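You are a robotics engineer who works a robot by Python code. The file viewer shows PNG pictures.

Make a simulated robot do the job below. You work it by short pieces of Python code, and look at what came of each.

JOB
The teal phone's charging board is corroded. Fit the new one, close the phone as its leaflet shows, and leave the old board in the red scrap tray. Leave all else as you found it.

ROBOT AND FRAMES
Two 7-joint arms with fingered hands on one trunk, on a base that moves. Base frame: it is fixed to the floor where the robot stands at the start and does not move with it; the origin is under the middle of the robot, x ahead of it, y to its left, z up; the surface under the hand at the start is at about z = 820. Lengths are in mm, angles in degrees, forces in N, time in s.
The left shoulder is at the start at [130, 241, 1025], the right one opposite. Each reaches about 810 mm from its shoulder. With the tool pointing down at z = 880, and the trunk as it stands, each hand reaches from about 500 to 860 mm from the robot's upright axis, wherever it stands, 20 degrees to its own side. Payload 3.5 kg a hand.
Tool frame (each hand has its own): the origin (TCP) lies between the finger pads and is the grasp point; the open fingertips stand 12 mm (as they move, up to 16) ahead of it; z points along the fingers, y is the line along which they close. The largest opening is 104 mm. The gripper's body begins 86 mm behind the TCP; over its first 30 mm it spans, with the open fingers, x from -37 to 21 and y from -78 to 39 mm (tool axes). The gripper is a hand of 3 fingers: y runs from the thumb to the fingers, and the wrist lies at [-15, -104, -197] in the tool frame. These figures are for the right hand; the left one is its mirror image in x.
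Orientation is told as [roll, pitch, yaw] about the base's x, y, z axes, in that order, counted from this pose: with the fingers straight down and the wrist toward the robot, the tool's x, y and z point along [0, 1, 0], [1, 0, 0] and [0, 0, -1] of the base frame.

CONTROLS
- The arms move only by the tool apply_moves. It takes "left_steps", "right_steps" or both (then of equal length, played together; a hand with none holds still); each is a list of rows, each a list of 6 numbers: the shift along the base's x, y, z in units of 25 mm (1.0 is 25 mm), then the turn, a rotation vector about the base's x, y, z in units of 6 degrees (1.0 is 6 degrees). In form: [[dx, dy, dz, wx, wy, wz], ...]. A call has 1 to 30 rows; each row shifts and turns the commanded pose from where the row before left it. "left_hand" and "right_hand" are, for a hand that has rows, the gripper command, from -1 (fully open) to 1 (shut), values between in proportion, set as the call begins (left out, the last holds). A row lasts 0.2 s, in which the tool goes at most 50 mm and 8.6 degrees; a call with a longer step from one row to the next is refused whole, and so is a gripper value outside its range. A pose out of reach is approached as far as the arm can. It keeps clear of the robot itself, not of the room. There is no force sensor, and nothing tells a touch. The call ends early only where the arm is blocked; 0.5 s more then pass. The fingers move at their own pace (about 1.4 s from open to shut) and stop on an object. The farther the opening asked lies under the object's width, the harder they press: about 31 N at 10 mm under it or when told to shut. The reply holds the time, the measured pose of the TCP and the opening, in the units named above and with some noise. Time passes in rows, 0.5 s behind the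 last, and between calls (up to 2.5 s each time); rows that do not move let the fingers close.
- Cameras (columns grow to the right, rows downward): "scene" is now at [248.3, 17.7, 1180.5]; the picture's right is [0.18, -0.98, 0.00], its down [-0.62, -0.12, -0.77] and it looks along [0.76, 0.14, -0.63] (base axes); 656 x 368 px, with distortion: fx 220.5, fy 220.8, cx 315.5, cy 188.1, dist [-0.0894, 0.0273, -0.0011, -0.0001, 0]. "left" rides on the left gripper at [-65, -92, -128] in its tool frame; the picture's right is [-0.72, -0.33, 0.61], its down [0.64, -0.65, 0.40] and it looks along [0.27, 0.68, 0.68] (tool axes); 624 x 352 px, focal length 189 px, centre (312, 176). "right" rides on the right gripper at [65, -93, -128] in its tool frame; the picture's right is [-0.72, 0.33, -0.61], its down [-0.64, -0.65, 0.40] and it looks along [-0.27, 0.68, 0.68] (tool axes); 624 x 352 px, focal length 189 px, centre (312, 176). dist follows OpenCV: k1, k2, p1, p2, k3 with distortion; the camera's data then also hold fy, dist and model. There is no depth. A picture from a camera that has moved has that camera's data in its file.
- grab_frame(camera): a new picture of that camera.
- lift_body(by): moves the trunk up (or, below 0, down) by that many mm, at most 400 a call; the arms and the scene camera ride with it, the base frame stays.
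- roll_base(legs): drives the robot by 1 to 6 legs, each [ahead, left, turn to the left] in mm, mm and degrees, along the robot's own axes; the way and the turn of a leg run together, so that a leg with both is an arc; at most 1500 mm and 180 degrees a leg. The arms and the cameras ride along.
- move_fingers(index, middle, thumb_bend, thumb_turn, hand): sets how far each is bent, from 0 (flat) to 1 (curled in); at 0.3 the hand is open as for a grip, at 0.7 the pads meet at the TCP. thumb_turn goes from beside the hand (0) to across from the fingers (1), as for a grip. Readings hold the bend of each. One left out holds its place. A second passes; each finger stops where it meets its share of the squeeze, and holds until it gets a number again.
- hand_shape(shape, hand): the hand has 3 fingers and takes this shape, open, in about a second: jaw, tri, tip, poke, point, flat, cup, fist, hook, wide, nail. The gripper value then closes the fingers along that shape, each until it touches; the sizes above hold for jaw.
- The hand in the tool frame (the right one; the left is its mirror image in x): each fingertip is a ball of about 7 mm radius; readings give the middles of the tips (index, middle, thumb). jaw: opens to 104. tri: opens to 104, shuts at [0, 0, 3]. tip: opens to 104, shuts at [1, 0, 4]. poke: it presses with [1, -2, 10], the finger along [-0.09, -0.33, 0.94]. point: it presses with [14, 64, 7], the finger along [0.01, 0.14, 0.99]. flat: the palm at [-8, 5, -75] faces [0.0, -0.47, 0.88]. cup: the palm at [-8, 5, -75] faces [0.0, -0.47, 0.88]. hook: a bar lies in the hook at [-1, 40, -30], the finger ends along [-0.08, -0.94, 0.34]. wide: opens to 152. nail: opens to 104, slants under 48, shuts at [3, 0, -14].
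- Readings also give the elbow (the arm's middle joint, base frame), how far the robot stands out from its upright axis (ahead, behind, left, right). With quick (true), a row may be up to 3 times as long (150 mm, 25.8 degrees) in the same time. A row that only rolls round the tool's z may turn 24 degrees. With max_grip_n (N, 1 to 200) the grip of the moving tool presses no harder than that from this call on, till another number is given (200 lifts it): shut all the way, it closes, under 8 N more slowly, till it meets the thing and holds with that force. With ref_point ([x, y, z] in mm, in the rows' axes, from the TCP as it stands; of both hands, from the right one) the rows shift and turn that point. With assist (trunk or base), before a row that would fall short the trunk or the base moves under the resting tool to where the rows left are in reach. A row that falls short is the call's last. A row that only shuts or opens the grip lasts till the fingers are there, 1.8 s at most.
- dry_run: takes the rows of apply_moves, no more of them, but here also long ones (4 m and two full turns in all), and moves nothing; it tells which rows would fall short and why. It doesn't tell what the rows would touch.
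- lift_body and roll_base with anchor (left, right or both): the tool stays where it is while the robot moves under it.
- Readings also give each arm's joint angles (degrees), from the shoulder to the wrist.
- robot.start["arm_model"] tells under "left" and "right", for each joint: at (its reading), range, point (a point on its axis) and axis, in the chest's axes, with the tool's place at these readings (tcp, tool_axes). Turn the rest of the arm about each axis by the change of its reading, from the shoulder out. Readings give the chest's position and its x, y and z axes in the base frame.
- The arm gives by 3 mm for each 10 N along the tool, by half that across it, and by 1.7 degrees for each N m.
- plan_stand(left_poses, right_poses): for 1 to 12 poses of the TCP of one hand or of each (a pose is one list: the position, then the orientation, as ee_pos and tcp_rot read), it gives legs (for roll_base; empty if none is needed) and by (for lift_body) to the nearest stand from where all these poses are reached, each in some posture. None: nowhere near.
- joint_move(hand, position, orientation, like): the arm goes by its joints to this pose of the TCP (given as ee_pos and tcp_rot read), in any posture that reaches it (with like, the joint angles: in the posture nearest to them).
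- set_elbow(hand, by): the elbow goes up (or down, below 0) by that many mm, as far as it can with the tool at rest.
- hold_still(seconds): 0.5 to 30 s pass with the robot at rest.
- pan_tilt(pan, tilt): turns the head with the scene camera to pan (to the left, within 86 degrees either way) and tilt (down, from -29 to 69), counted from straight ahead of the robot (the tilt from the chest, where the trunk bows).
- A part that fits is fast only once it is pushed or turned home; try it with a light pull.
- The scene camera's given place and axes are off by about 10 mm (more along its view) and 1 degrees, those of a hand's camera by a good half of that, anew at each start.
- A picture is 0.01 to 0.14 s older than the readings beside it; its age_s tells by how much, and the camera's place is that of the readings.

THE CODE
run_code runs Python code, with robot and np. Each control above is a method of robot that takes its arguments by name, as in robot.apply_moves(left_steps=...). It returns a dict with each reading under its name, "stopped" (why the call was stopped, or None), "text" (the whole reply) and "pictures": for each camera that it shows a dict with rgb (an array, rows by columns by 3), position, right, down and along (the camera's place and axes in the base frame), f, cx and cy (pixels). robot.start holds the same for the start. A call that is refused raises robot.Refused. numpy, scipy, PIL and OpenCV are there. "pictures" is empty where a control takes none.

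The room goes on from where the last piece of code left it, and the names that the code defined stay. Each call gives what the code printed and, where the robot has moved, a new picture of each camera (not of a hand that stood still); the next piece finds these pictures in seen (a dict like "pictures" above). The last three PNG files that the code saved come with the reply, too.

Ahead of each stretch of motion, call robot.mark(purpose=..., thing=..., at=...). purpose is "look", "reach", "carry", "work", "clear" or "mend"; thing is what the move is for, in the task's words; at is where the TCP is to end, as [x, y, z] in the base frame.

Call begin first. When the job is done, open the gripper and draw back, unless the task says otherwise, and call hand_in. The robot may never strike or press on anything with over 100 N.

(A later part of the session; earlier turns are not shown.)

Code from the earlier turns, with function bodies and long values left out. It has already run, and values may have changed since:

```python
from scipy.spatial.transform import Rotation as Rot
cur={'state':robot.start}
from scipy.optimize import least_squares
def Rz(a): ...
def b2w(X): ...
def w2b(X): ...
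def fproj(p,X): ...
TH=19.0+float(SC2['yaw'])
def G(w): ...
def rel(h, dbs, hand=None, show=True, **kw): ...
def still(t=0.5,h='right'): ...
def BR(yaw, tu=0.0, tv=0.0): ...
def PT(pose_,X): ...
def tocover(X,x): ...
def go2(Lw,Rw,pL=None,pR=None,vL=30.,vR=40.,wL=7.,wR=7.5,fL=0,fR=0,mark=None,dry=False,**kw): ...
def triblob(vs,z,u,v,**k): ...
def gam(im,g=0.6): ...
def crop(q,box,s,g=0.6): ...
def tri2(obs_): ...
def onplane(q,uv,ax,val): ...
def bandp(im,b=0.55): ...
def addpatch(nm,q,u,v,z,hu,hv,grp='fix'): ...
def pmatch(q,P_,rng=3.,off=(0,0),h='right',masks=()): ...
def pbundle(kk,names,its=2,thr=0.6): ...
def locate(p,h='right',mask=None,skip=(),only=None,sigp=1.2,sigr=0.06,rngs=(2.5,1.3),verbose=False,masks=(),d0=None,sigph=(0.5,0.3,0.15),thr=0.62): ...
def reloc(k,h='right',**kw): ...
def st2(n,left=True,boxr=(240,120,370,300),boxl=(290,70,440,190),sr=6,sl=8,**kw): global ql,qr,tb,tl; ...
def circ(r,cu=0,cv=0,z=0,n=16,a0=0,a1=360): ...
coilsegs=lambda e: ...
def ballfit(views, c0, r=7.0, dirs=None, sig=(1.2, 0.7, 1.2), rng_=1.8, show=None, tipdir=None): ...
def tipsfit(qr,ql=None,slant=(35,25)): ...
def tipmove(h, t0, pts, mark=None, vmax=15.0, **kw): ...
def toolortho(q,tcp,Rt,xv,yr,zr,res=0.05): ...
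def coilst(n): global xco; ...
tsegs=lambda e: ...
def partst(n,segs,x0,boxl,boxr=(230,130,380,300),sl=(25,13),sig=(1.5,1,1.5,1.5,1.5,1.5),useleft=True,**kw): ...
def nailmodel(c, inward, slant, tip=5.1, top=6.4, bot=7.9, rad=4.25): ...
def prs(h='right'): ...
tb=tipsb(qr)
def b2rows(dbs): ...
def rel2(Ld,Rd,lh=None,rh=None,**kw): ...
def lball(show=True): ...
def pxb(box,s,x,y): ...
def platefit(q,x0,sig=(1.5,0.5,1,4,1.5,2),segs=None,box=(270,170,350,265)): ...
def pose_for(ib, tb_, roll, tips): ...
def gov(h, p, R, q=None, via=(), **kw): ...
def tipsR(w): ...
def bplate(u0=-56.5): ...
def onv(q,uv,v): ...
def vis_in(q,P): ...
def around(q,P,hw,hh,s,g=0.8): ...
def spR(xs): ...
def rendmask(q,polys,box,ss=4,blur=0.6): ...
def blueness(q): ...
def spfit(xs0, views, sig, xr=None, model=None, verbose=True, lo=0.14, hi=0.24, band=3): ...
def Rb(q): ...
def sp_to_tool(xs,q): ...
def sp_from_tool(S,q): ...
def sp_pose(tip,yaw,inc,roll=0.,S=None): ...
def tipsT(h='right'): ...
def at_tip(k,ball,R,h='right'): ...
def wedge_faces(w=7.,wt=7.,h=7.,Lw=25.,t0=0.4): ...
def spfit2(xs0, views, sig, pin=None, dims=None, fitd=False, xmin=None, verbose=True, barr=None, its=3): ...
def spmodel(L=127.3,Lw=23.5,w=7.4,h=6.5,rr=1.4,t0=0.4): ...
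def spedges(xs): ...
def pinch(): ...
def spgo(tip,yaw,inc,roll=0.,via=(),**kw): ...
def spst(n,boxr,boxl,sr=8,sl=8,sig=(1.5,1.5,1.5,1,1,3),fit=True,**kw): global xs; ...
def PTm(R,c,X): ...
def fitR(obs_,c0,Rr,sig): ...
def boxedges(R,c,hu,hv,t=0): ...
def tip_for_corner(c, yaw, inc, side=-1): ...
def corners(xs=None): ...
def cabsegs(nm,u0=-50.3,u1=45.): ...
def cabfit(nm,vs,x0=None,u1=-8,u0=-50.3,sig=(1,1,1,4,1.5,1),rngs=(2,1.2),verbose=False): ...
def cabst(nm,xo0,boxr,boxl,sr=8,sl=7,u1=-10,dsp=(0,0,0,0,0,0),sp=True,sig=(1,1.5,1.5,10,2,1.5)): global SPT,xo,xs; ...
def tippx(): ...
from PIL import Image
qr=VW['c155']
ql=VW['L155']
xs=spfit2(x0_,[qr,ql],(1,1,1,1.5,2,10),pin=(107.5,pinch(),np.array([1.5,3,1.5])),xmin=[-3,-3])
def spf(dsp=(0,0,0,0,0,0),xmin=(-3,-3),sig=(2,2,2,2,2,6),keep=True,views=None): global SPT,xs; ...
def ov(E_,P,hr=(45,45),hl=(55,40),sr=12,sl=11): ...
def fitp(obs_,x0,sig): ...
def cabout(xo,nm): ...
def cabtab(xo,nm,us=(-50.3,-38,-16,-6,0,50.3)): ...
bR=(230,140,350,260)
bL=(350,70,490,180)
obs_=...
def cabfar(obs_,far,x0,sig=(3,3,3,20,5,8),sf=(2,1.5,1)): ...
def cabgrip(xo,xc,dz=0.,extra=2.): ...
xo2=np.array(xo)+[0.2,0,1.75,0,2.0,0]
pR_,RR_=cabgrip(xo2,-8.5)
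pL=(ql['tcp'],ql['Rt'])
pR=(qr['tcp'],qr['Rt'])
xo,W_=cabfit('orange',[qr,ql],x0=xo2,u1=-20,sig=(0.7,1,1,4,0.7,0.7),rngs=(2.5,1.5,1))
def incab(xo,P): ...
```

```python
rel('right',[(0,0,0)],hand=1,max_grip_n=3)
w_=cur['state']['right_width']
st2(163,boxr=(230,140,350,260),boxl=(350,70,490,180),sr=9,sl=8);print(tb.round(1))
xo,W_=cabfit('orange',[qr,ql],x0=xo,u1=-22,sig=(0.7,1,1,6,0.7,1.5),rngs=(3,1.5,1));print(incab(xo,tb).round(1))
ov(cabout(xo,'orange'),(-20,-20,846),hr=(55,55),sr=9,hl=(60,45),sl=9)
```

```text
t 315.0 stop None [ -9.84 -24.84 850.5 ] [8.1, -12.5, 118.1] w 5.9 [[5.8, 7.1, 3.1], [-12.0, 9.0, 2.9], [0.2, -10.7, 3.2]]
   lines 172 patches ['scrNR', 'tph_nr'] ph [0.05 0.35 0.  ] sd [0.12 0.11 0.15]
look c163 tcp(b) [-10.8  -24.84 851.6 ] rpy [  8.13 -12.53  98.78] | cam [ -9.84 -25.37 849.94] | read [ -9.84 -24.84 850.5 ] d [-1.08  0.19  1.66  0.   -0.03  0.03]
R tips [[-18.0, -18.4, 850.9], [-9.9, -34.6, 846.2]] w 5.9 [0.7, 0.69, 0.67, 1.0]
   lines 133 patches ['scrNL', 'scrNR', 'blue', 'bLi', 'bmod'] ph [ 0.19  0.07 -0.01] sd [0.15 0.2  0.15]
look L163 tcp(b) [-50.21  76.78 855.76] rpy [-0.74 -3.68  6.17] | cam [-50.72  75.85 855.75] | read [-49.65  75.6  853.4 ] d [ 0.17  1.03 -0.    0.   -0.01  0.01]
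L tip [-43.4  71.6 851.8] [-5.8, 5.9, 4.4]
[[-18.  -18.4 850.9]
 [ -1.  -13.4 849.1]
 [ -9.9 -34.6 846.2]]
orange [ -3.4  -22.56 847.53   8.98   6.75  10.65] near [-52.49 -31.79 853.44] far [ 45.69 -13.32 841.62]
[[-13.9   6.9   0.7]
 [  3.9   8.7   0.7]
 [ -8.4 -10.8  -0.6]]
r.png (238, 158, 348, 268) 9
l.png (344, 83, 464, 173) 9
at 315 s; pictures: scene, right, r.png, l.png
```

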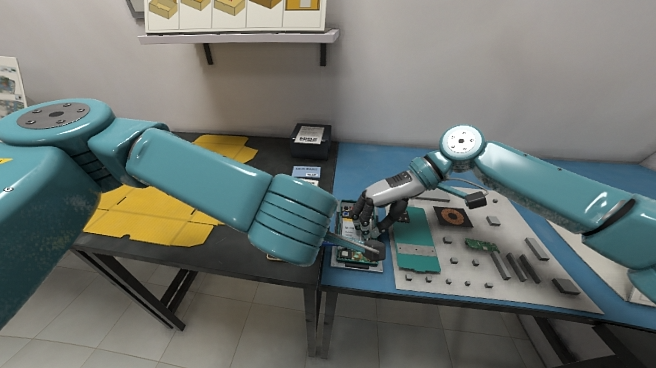

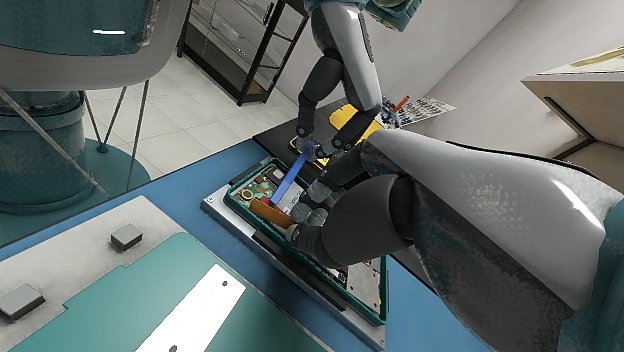

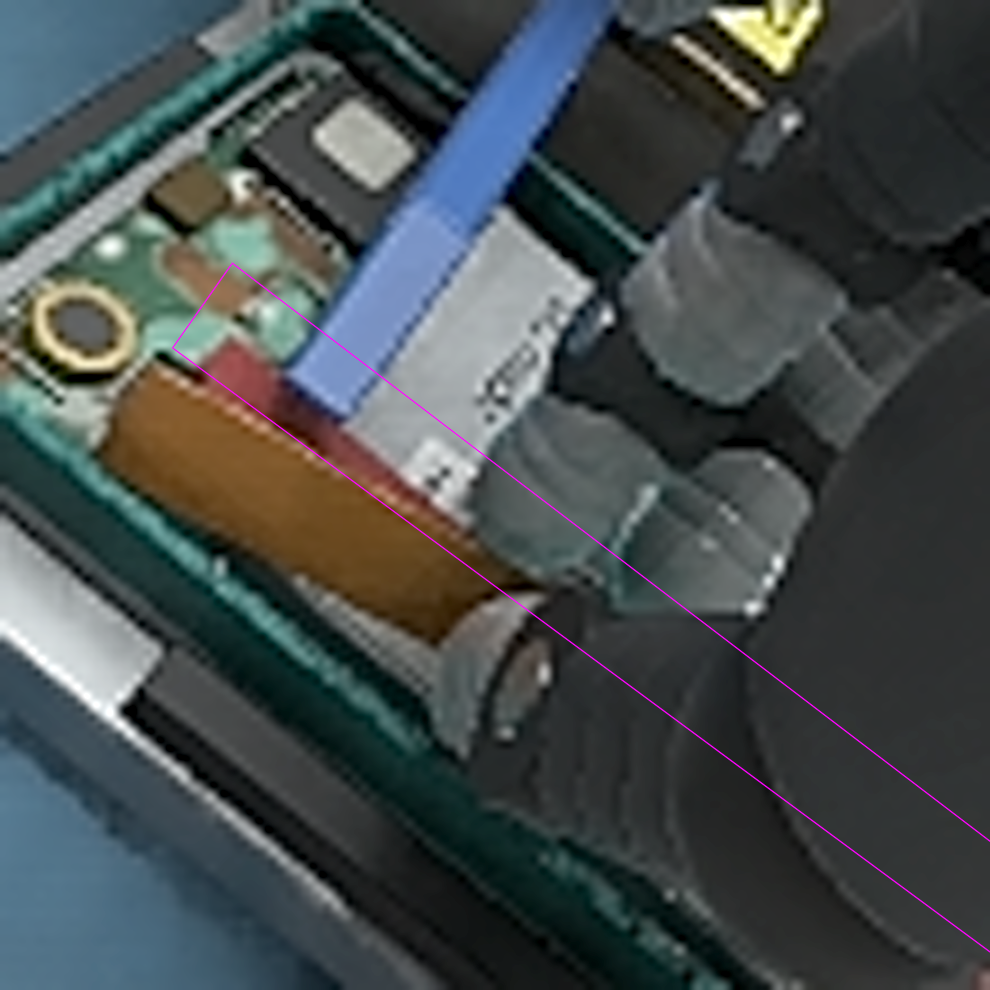

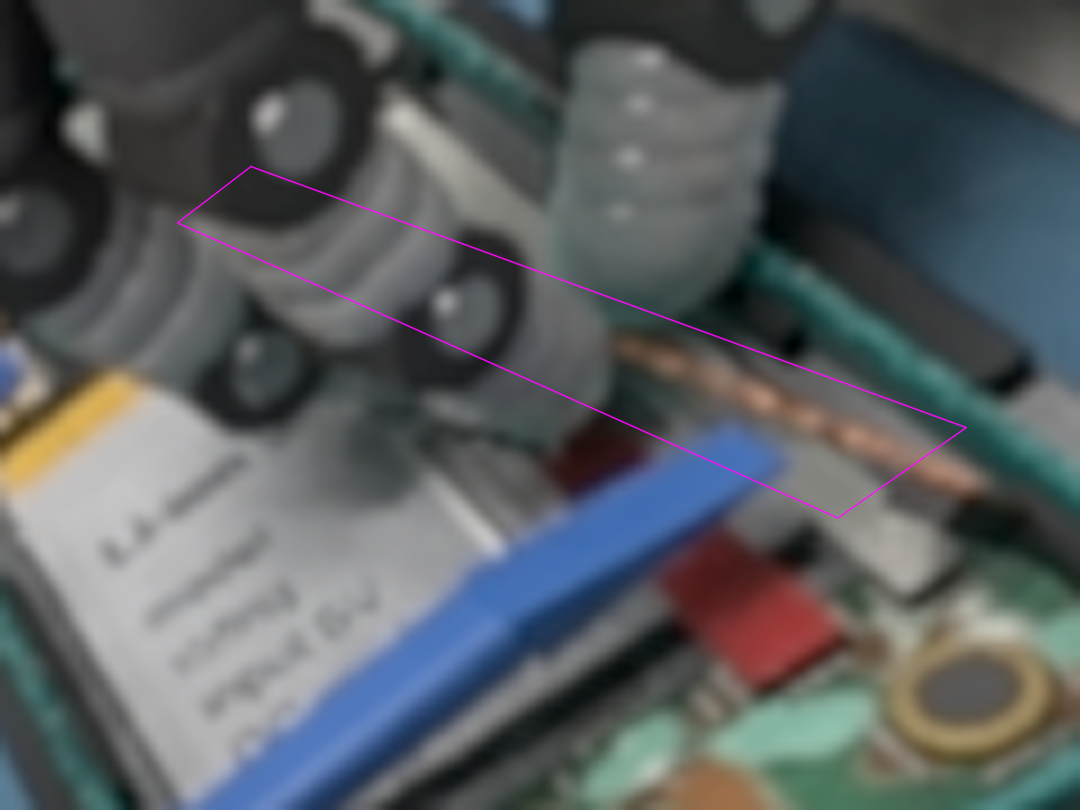

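```python
bR=(238,158,348,268);bL=(344,83,464,173)
obs_=[(qr,pxb(bR,9,150,362),(-50.3,5.4,0)),(ql,pxb(bL,9,985,490),(-50.3,5.4,0)),(qr,pxb(bR,9,100,457),(-50.3,-5.4,0))]
xo=cabfar(obs_,np.array([46,-13,841]),[-2,-26,844,55,4,15],sf=(3,3,2))
xo,W_=cabfit('orange',[qr,ql],x0=xo,u1=-15,sig=(0.5,0.7,0.5,4,0.5,0.7),rngs=(1.5,1));cabtab(xo,'orange');print(incab(xo,tb).round(1))
ov(cabout(xo,'orange'),(-5,-20,846),hr=(70,70),sr=8,hl=(60,45),sl=9)
still(0.5)
```

```text
fit [ -3.67 -24.62 843.37  77.31  -1.33  14.47] res [-0.6  0.5 -1.1 -0.5 -1.  -0.5]
orange [ -4.01 -25.03 842.54  71.62  -1.56  14.61] near [-52.67 -37.71 841.17] far [ 44.64 -12.35 843.91]
-50.3 [[-53.2, -36.1, 846.3], [-52.1, -39.3, 836.0]]
-38 [[-41.3, -33.0, 846.6], [-40.2, -36.2, 836.4]]
-16 [[-20.1, -27.4, 847.2], [-18.9, -30.7, 837.0]]
-6 [[-10.4, -24.9, 847.5], [-9.3, -28.2, 837.3]]
0 [[-4.6, -23.4, 847.7], [-3.4, -26.6, 837.4]]
50.3 [[44.1, -10.7, 849.0], [45.2, -14.0, 838.8]]
[[-11.7  11.4  -6.6]
 [  6.1   9.4  -7.9]
 [ -8.1   1.3   8.6]]
r.png (236, 154, 376, 294) 8
l.png (334, 74, 454, 164) 9
t 315.6 [ -9.84 -24.84 850.5 ] [8.1, -12.5, 118.1] w 5.9 [[5.8, 7.1, 3.1], [-12.0, 9.0, 2.9], [0.2, -10.7, 3.2]] [0.7, 0.69, 0.67, 1.0]
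at 316 s; pictures: scene, r.png, l.png
```

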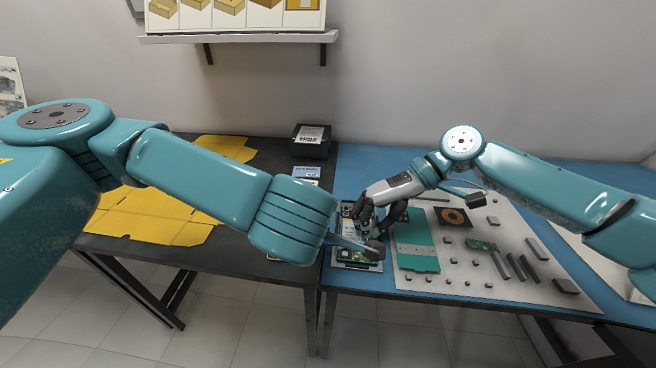

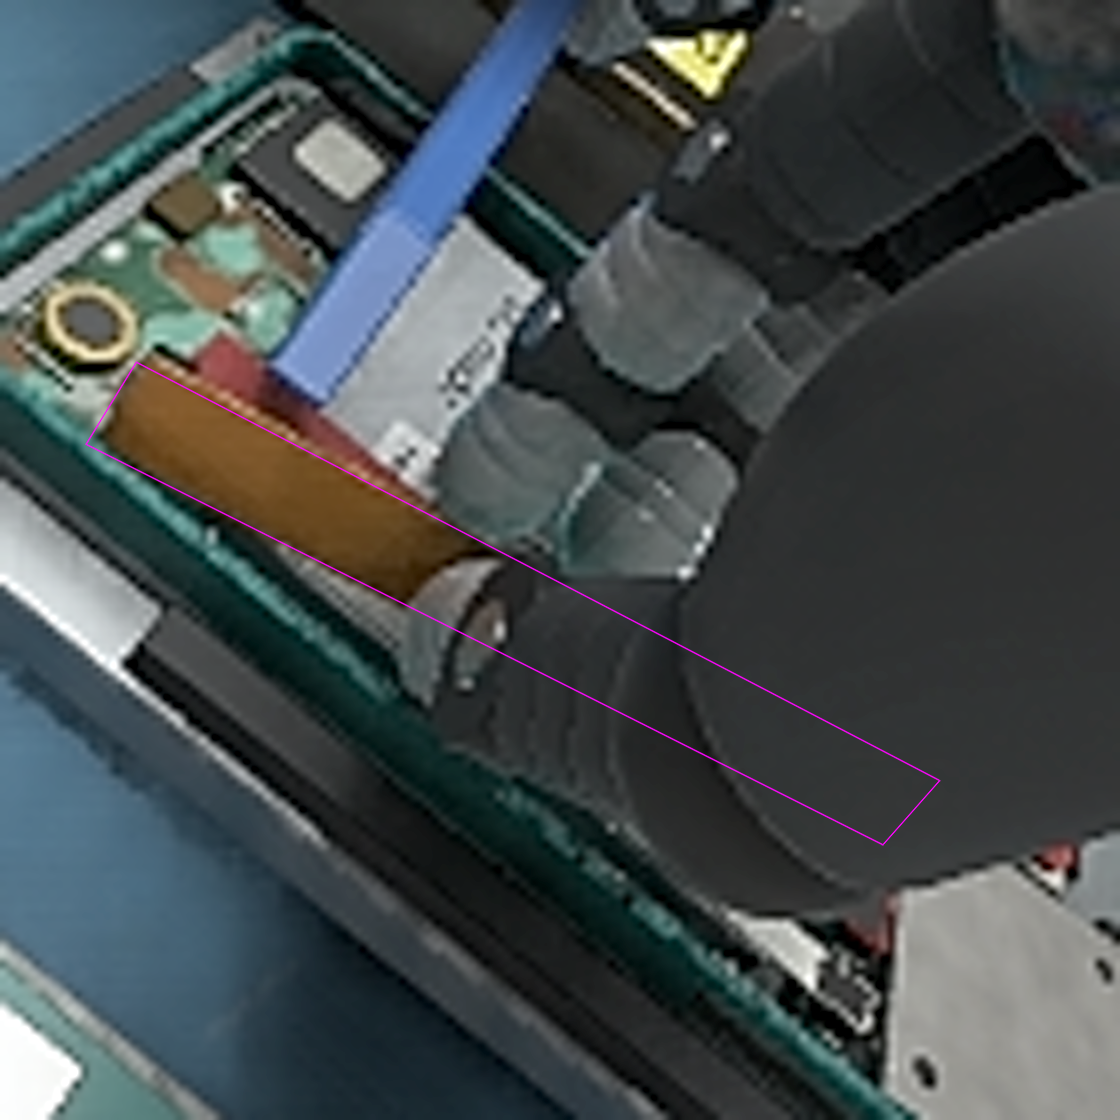

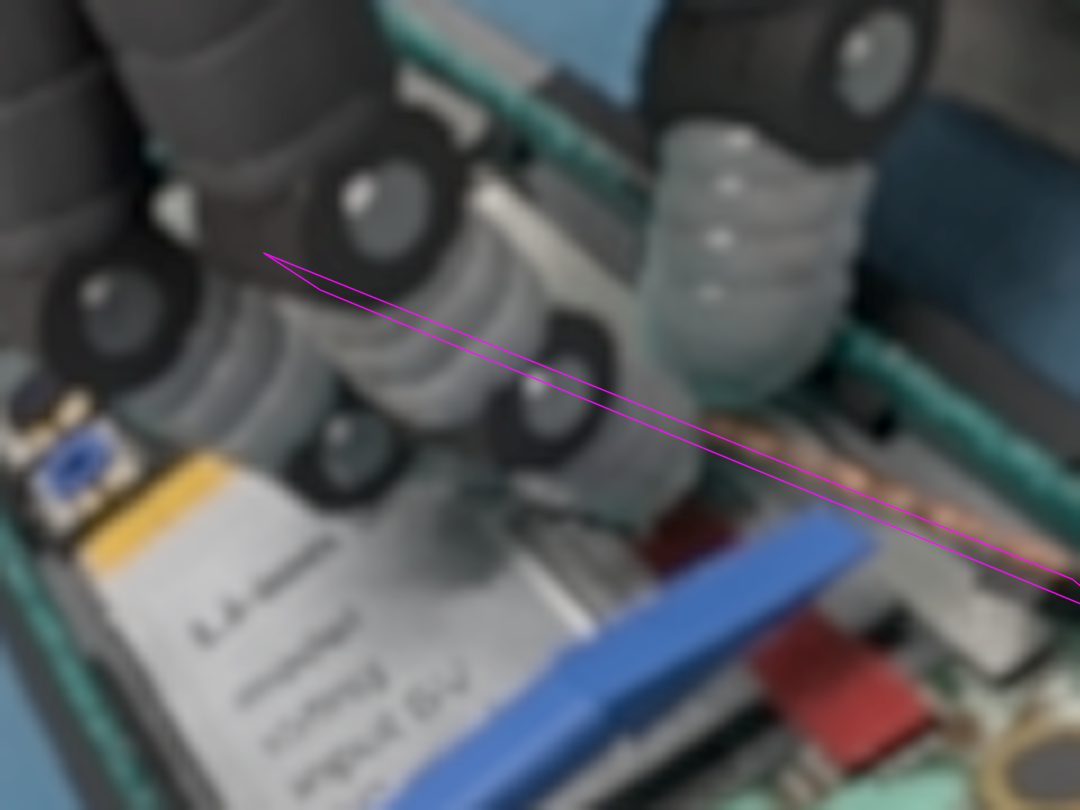

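```python
bL2=(334,74,454,164);bR2=(236,154,376,294)
def dline(q,P,a,b):
    uv=fproj(q,P);n_=np.array([-(b-a)[1],(b-a)[0]]);n_/=np.linalg.norm(n_);return (uv-a)@n_
la,lb=pxb(bL2,9,720,432),pxb(bL2,9,1060,562)
ta,tb2=pxb(bR2,8,150,364),pxb(bR2,8,430,512);ba,bb=pxb(bR2,8,108,440),pxb(bR2,8,400,598)
def f(v):
    return np.concatenate([dline(ql,PT(v,[[-48,5.4,-0.4],[-15,5.4,-0.4]]),la,lb)/0.3,dline(ql,PT(v,[[-48,-5.4,-0.4],[-15,-5.4,-0.4]]),la,lb)/1.0,
      dline(qr,PT(v,[[-48,5.4,-0.4],[-15,5.4,-0.4]]),ta,tb2)/0.3,dline(qr,PT(v,[[-45,-5.4,0],[-15,-5.4,0]]),ba,bb)/0.3,(fproj(qr,PT(v,[-50.3,5.4,0]))[0]-pxb(bR2,8,140,362))/0.5,(v-xo)/np.array([3,3,3,30,5,5])])
s=least_squares(f,xo);xo=s.x;print(xo.round(2),s.fun.round(1));cabtab(xo,'orange');print(incab(xo,tb).round(1))
Image.fromarray(crop(ql,(380,100,470,160),12,0.7)).save('l.png')
Image.fromarray(crop(qr,(240,185,320,250),13,0.7)).save('r.png')
```

```text
[ -3.72 -25.31 843.07  73.12  -0.39  14.78] [-0.6 -0.6  2.7  2.2 -1.5 -0.6  2.6  0.3  0.6 -0.9  0.1 -0.1  0.2  0.   0.2  0. ]
-50.3 [[-52.8, -36.6, 847.9], [-51.9, -39.6, 837.6]]
-38 [[-40.9, -33.5, 848.0], [-40.0, -36.5, 837.6]]
-16 [[-19.6, -27.9, 848.1], [-18.8, -30.9, 837.8]]
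-6 [[-10.0, -25.3, 848.2], [-9.1, -28.3, 837.9]]
0 [[-4.2, -23.8, 848.2], [-3.3, -26.8, 837.9]]
50.3 [[44.5, -11.0, 848.6], [45.3, -14.0, 838.2]]
[[-12.   10.6  -7.5]
 [  5.7   8.9  -8.6]
 [ -8.4   0.9   8. ]]
at 316 s; pictures: l.png, r.png
```

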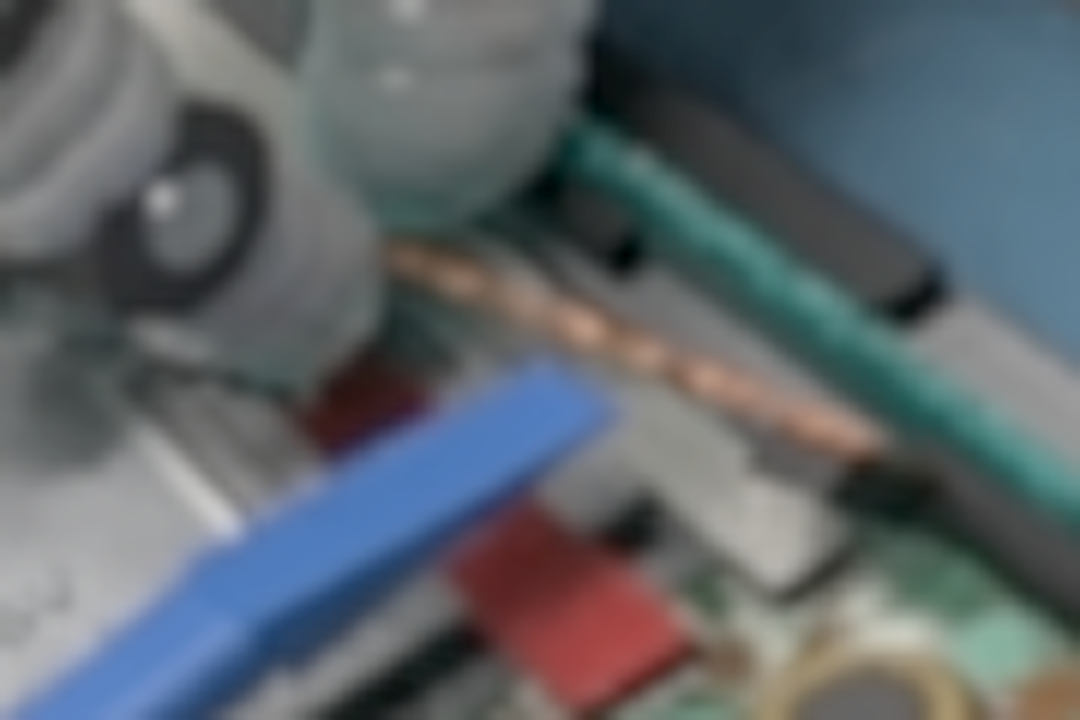

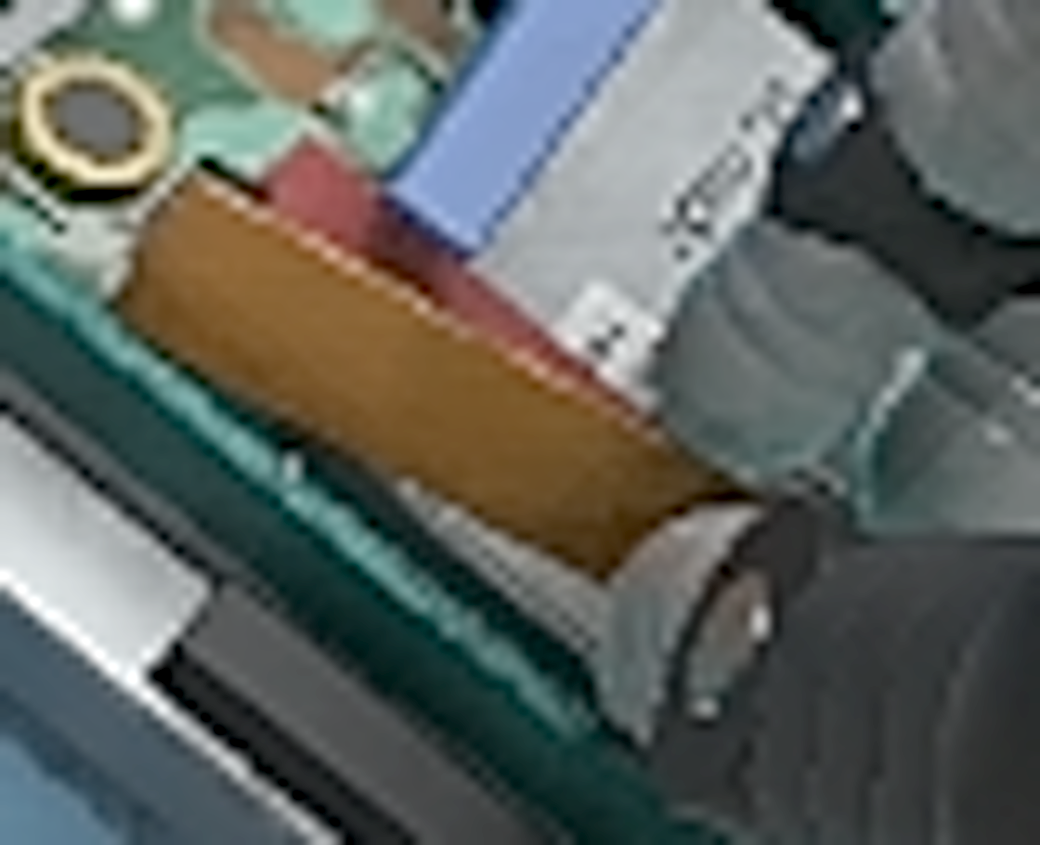

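```python
spf(dsp=(-1,0,0,0,0,0),sig=(2,2,2,2,2,6))
ov(spedges(xs)+cabout(xo,'orange'),(-35,-28,846),hr=(45,45),sr=11,hl=(50,35),sl=11)
```

```text
pred    [-39.45 -29.51 849.32  97.33   0.24  -0.29]
spudger [-39.9  -28.39 849.57  96.61   0.1    0.3 ] sd [0.03 0.03 0.04 0.06 0.11 0.39] cost 319
[[-36.42, -27.99, 849.56], [-43.37, -28.79, 849.59]]
r.png (230, 162, 320, 252) 11
l.png (374, 96, 474, 166) 11
at 316 s; pictures: r.png, l.png
```

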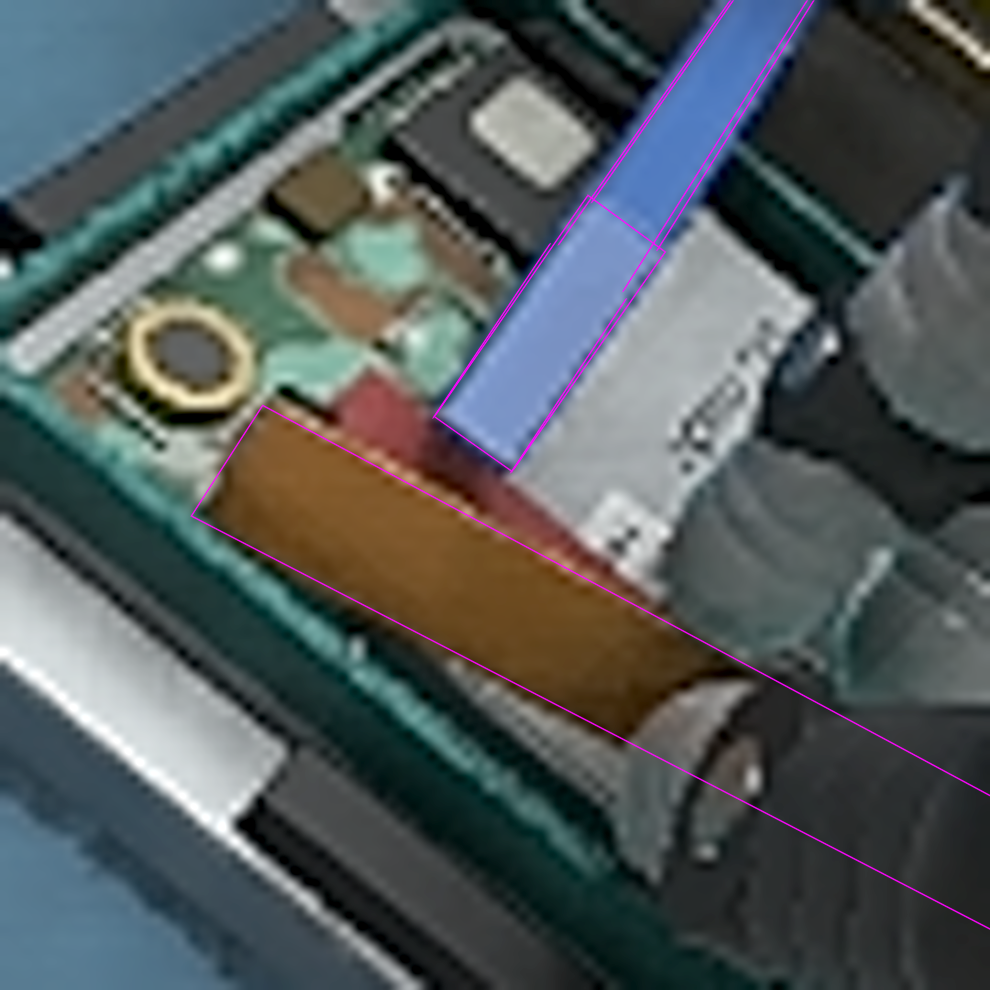

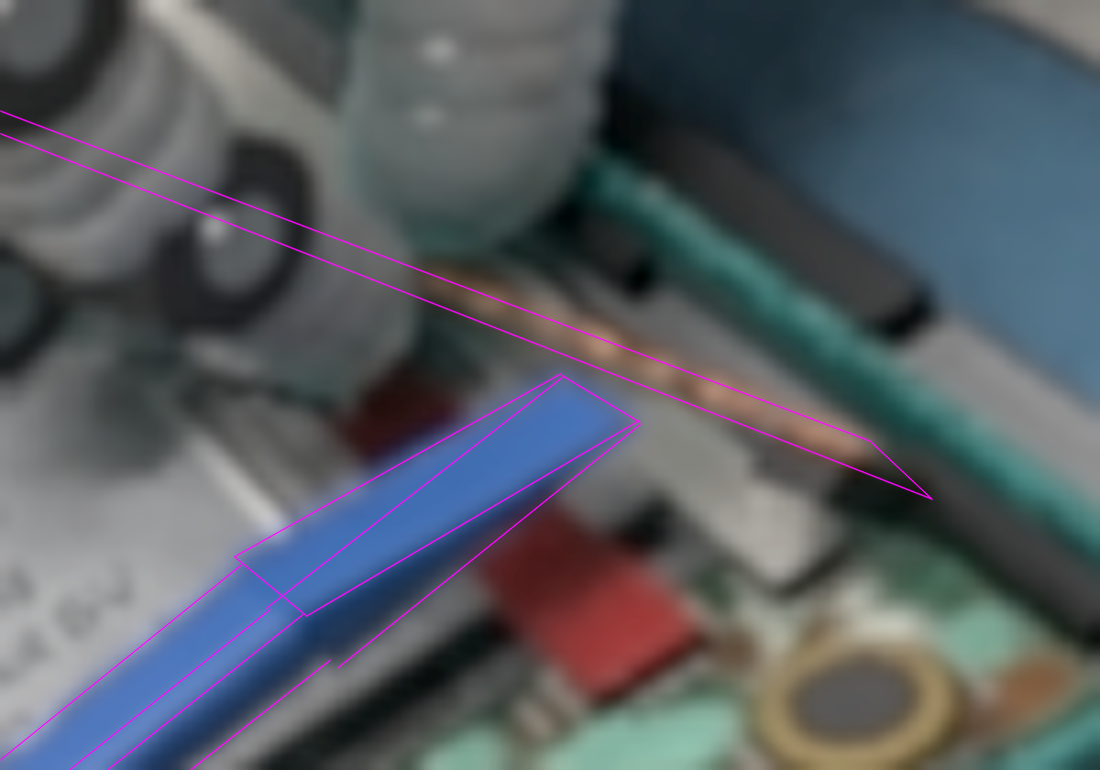

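```python
spgo((-39,-32.3,844),96.6,0.5,via=[((-39.7,-28.4,844),96.6,0.5)],vmax=3,mark=('mend','orange cable'))
Rn=BR(104.5,0,1.5);pn=b2w(np.array([-10.5,-24.6,848.2]))
print(w2b(pn+np.array([[5.8,10.5,3.9],[-11.3,11,3.7],[0,-12.6,3.2]])@Rn.T))
gov('right',pn,Rn,q=qr,via=[(qr['tcp']+[0,0,0.01],qr['Rt'])],vmax=1.5,wmax=3.5,hand=G(9))
st2(164,boxr=(230,140,350,260),boxl=(350,70,490,180),sr=9,sl=8);print(tb.round(1))
```

```text
t 316.7 [-48.36  72.92 851.5 ] [-0.3, -3.7, 25.5] w 0.2 [[-5.8, 5.9, 4.4], [13.1, 5.7, 4.3], [1.1, -10.6, 2.1]] [0.7, 0.7, 0.67, 1.0]
[[-18.74 -15.79 844.53]
 [ -2.31 -11.03 844.85]
 [ -7.35 -36.71 844.68]]
t 318.2 [-10.07 -25.19 848.6 ] [-0.3, -1.6, 123.9] w 9.0 [[6.0, 10.8, 4.1], [-10.9, 10.9, 4.0], [0.4, -11.9, 2.8]] [0.67, 0.67, 0.67, 1.0]
   lines 176 patches ['scrNR', 'tph_nr'] ph [0.05 0.35 0.  ] sd [0.12 0.12 0.11]
look c164 tcp(b) [-12.35 -22.81 849.19] rpy [ -0.38  -1.51 104.52] | cam [-11.05 -24.05 849.97] | read [-10.07 -25.19 848.6 ] d [-1.63  0.77 -0.75 -0.01  0.04 -0.04]
R tips [[-20.9, -13.8, 845.3], [-9.8, -34.4, 846.1]] w 9.0 [0.67, 0.67, 0.67, 1.0]
   lines 135 patches ['scrNL', 'scrNR', 'binp'] ph [ 0.28 -0.12  0.01] sd [0.14 0.2  0.14]
look L164 tcp(b) [-48.97  73.23 851.78] rpy [-0.44 -3.62  6.11] | cam [-48.85  72.66 850.61] | read [-48.64  73.02 851.3 ] d [-0.27  0.49  1.18 -0.01 -0.01  0.03]
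L tip [-42.2  68.1 847.8] [-5.8, 5.9, 4.4]
[[-20.9 -13.8 845.3]
 [ -4.5  -9.4 845.6]
 [ -9.8 -34.4 846.1]]
at 318 s; pictures: scene, right, left, r.png, l.png
```

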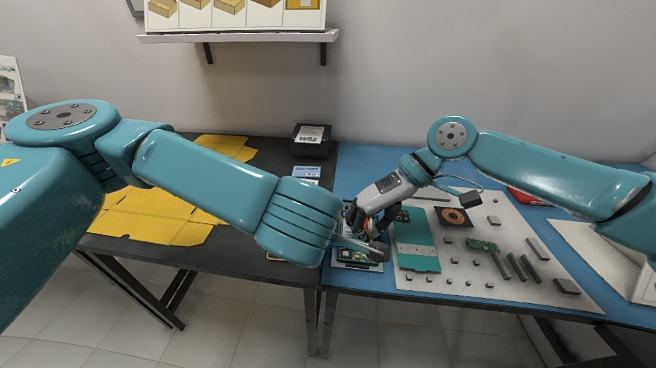

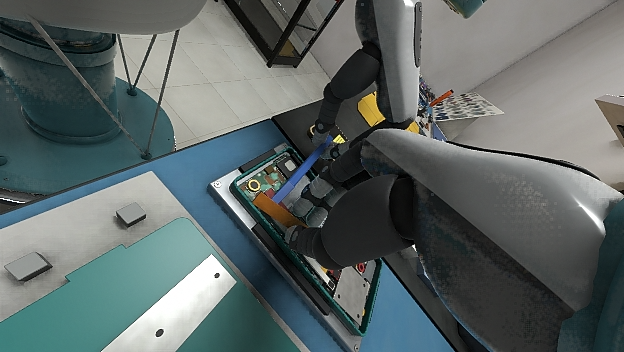

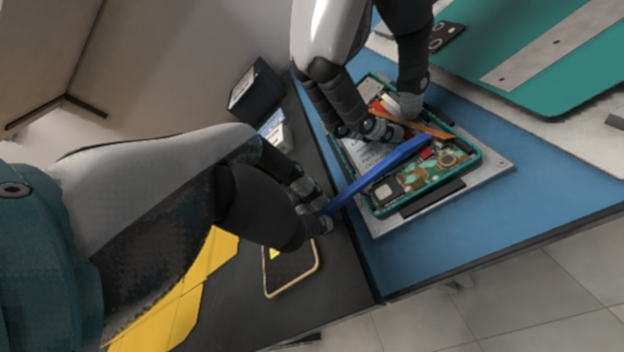

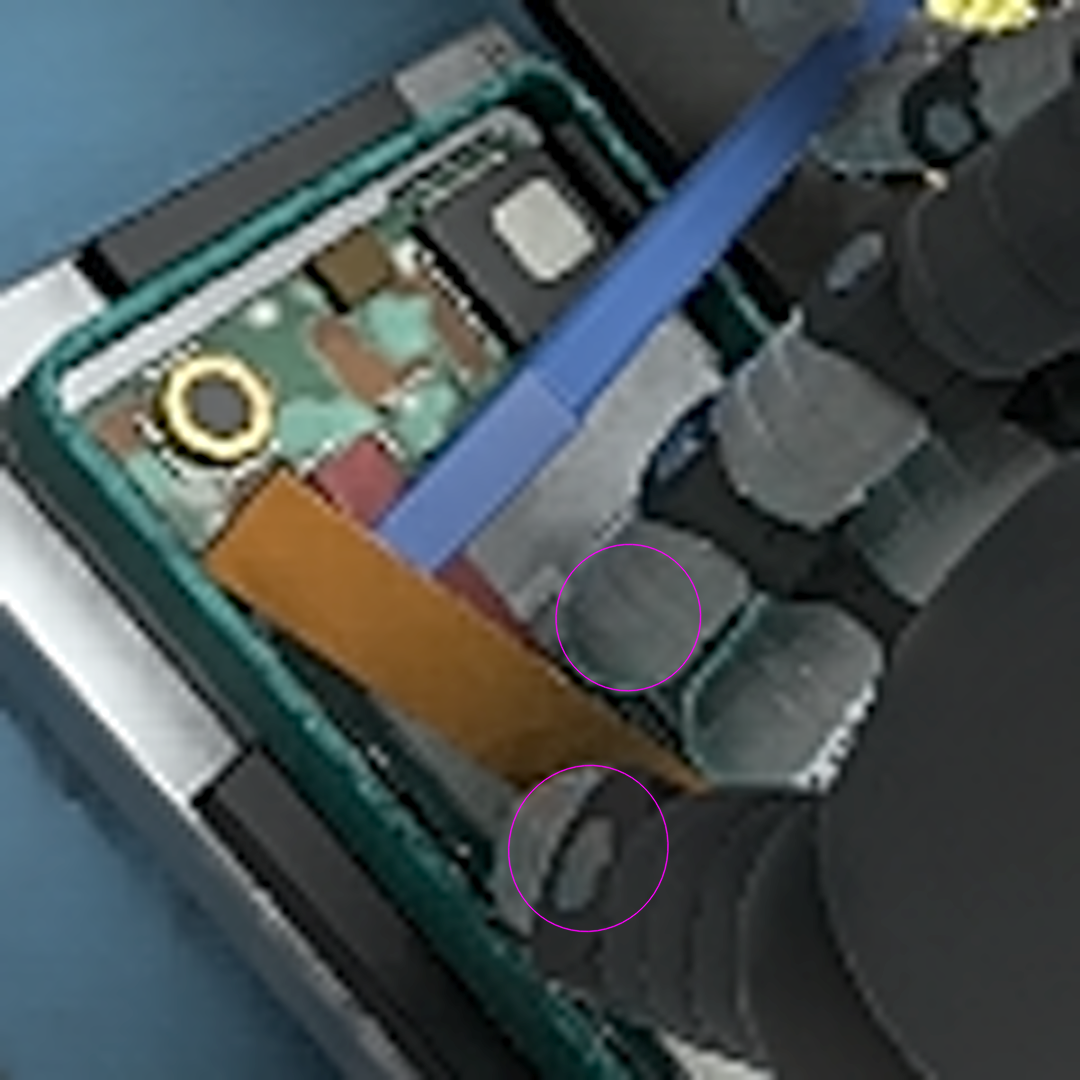

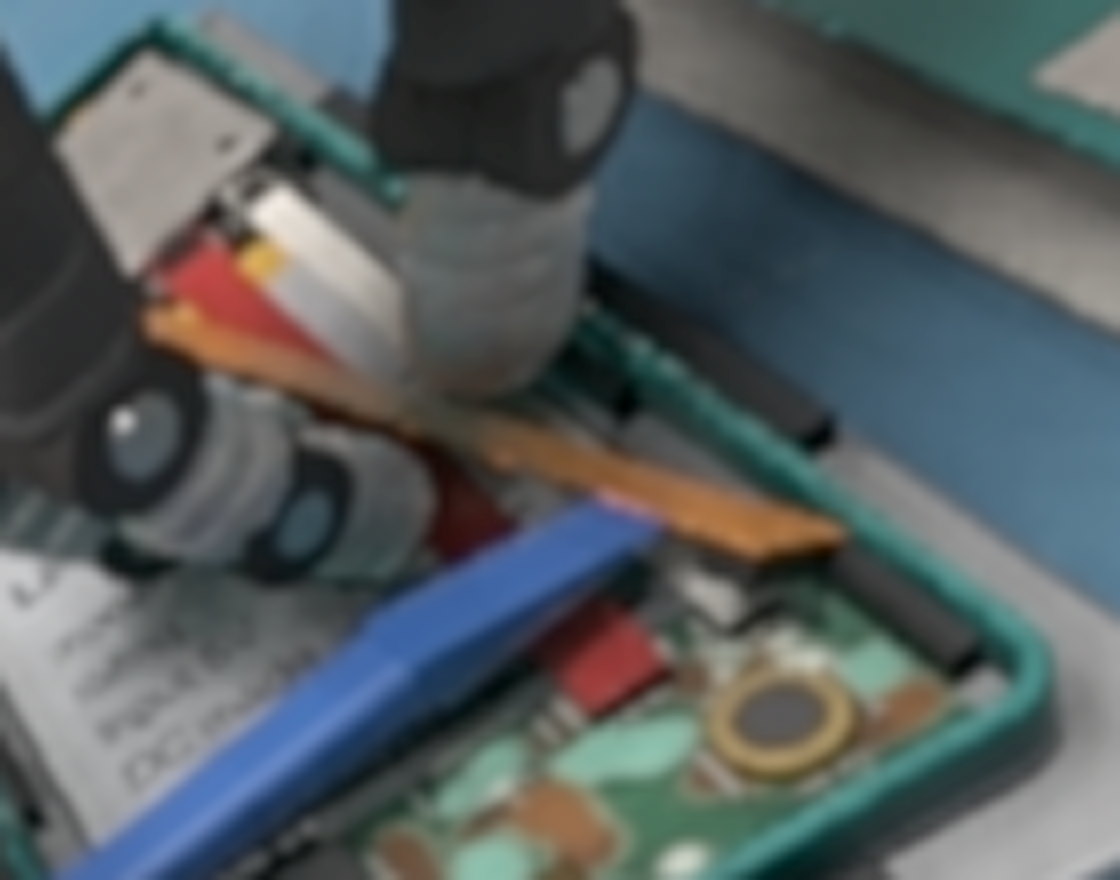

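```python
bR=(230,140,350,260);bL=(350,70,490,180)
obs_=[(qr,pxb(bR,9,283,467),(-50.3,5.4,0)),(ql,pxb(bL,8,755,565),(-50.3,5.4,0)),(qr,pxb(bR,9,203,560),(-50.3,-5.4,0)),(ql,pxb(bL,8,850,535),(-50.3,-5.4,0))]
xo=cabfar(obs_,np.array([45,-11,841]),[-3,-24,842.5,45,1,14.5],sf=(3,3,1.5))
xo,W_=cabfit('orange',[qr,ql],x0=xo,u1=-12,sig=(0.5,0.7,0.5,4,0.5,0.7),rngs=(1.5,1));cabtab(xo,'orange');print(incab(xo,tb).round(1))
ov(cabout(xo,'orange'),(-10,-20,846),hr=(65,65),sr=8,hl=(60,45),sl=9)
```

```text
fit [ -3.32 -24.7  841.99  38.     1.22  15.2 ] res [-0.2 -0.4 -0.2 -0.2 -0.8  0.2 -0.5 -0.2]
orange [ -3.33 -24.1  842.31  40.65   1.12  16.11] near [-51.65 -38.06 843.29] far [ 44.98 -10.15 841.33]
-50.3 [[-52.7, -34.1, 846.8], [-50.6, -42.0, 839.8]]
-38 [[-40.9, -30.7, 846.6], [-38.8, -38.6, 839.5]]
-16 [[-19.8, -24.6, 846.1], [-17.6, -32.5, 839.1]]
-6 [[-10.2, -21.8, 845.9], [-8.0, -29.7, 838.9]]
0 [[-4.4, -20.1, 845.8], [-2.3, -28.1, 838.8]]
50.3 [[43.9, -6.2, 844.8], [46.1, -14.1, 837.8]]
[[-14.   13.   -7.6]
 [  2.9  13.1  -6.9]
 [ -9.1  -3.8   8. ]]
r.png (238, 156, 368, 286) 8
l.png (333, 77, 453, 167) 9
at 318 s; pictures: r.png, l.png
```

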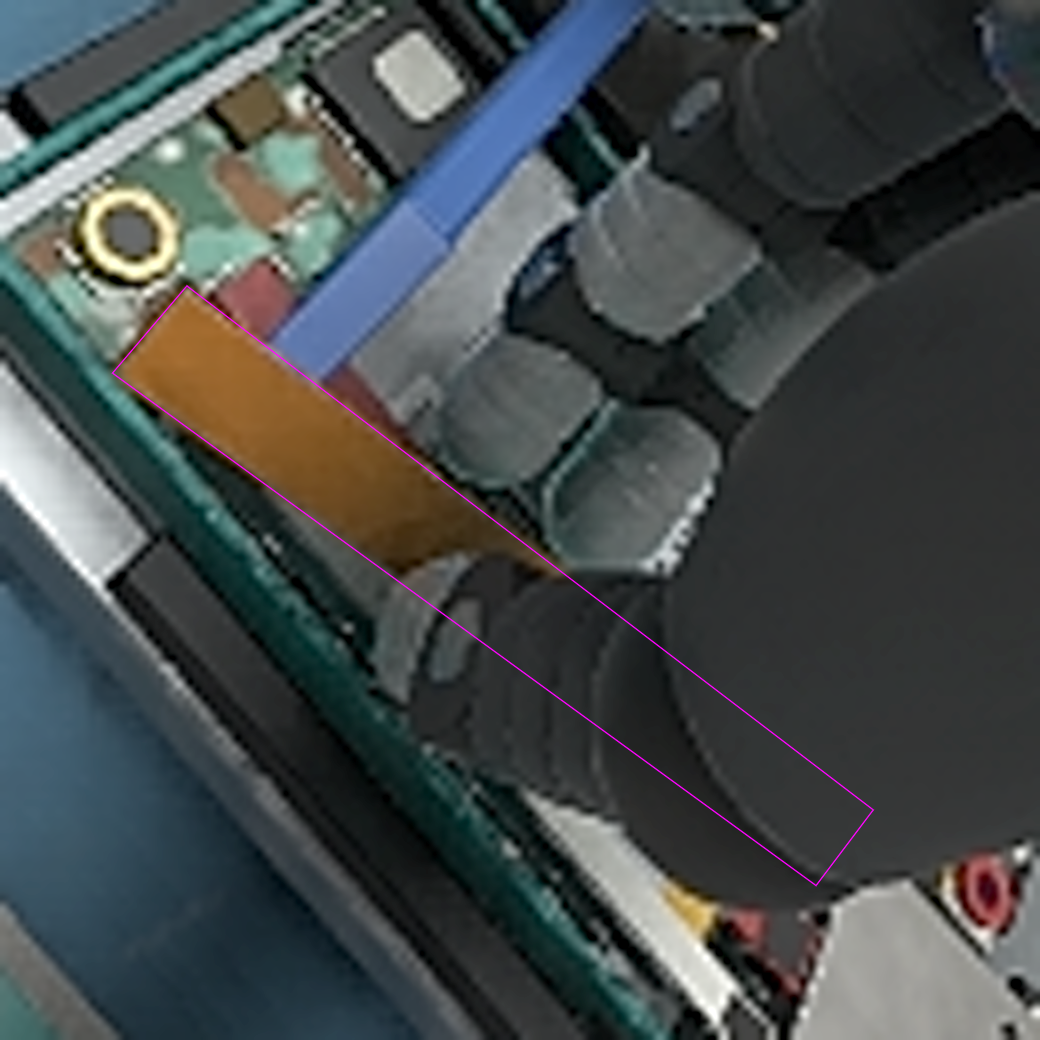

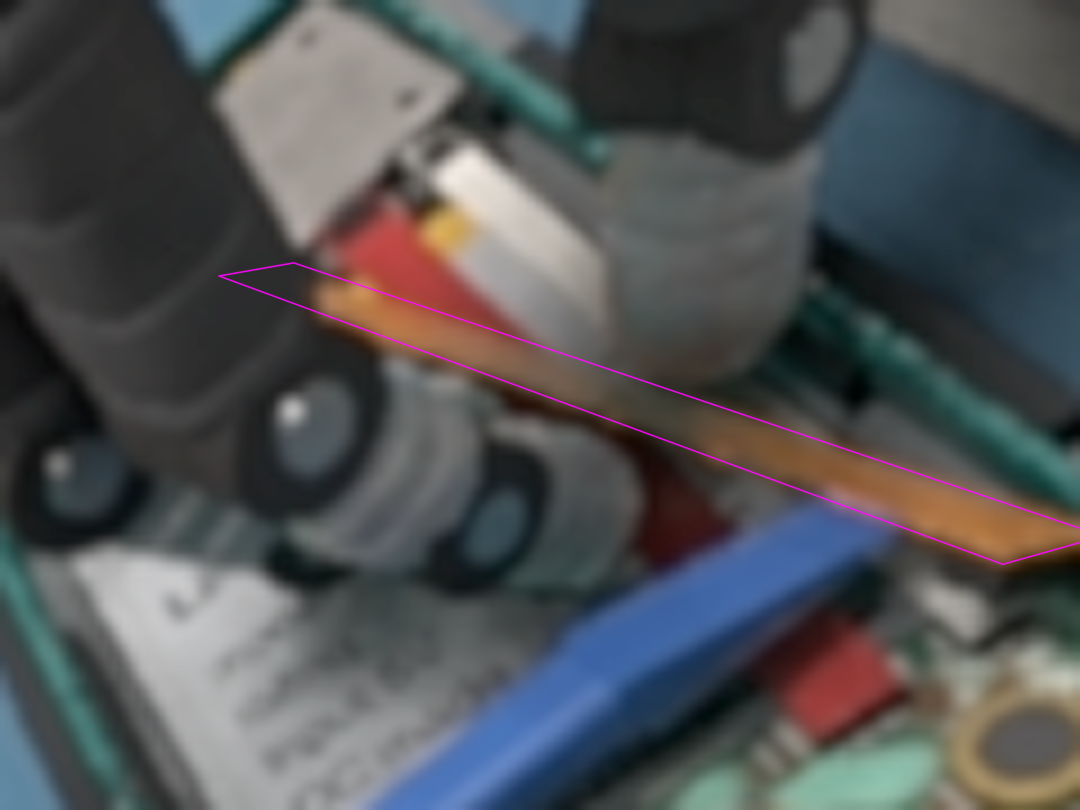

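```python
robot.mark(purpose='reach',thing='orange cable',at=[float(v) for v in b2w(np.array([-11.3,-26.5,847.7]))])
rel('right',[(0,0,-1.4,-2,0,1)],show=False)
rel('right',[(0.3,-1.2,0),(0.3,-1.2,0),(0.3,-1.1,0),(0,0,0),(0,0,0)],hand=1,max_grip_n=6)
st2(165,boxr=(230,140,350,260),boxl=(350,70,490,180),sr=9,sl=8);print(tb.round(1))
```

```text
t 320.6 stop None [-10.6 -26.7 848.8] [-0.1, 0.2, 124.9] w 0.0 [[5.9, 5.7, 4.2], [-12.2, 6.4, 5.0], [0.3, -4.8, 3.5]]
   lines 174 patches ['scrNR', 'tph_nr'] ph [0.05 0.35 0.  ] sd [0.12 0.13 0.12]
look c165 tcp(b) [-12.   -25.28 849.41] rpy [ -0.1    0.19 105.73] | cam [-11.05 -25.99 849.07] | read [-10.6 -26.7 848.8] d [-1.06  0.33  0.31  0.01  0.03  0.  ]
R tips [[-19.2, -21.4, 845.2], [-11.0, -30.0, 845.9]] w 0.0 [0.7, 0.68, 0.7, 1.0]
   lines 135 patches ['scrNL', 'scrNR', 'bmod'] ph [ 0.28 -0.07  0.01] sd [0.15 0.19 0.14]
look L165 tcp(b) [-49.5   73.46 852.02] rpy [-0.39 -3.66  6.17] | cam [-50.53  73.62 850.62] | read [-49.6   72.72 850.6 ] d [ 0.94  0.23  1.4  -0.01 -0.02 -0.03]
L tip [-43.4  70.  848.8] [-4.1, 5.5, 3.6]
[[-19.2 -21.4 845.2]
 [ -2.  -15.8 844.4]
 [-11.  -30.  845.9]]
at 321 s; pictures: scene, right, r.png, l.png
```

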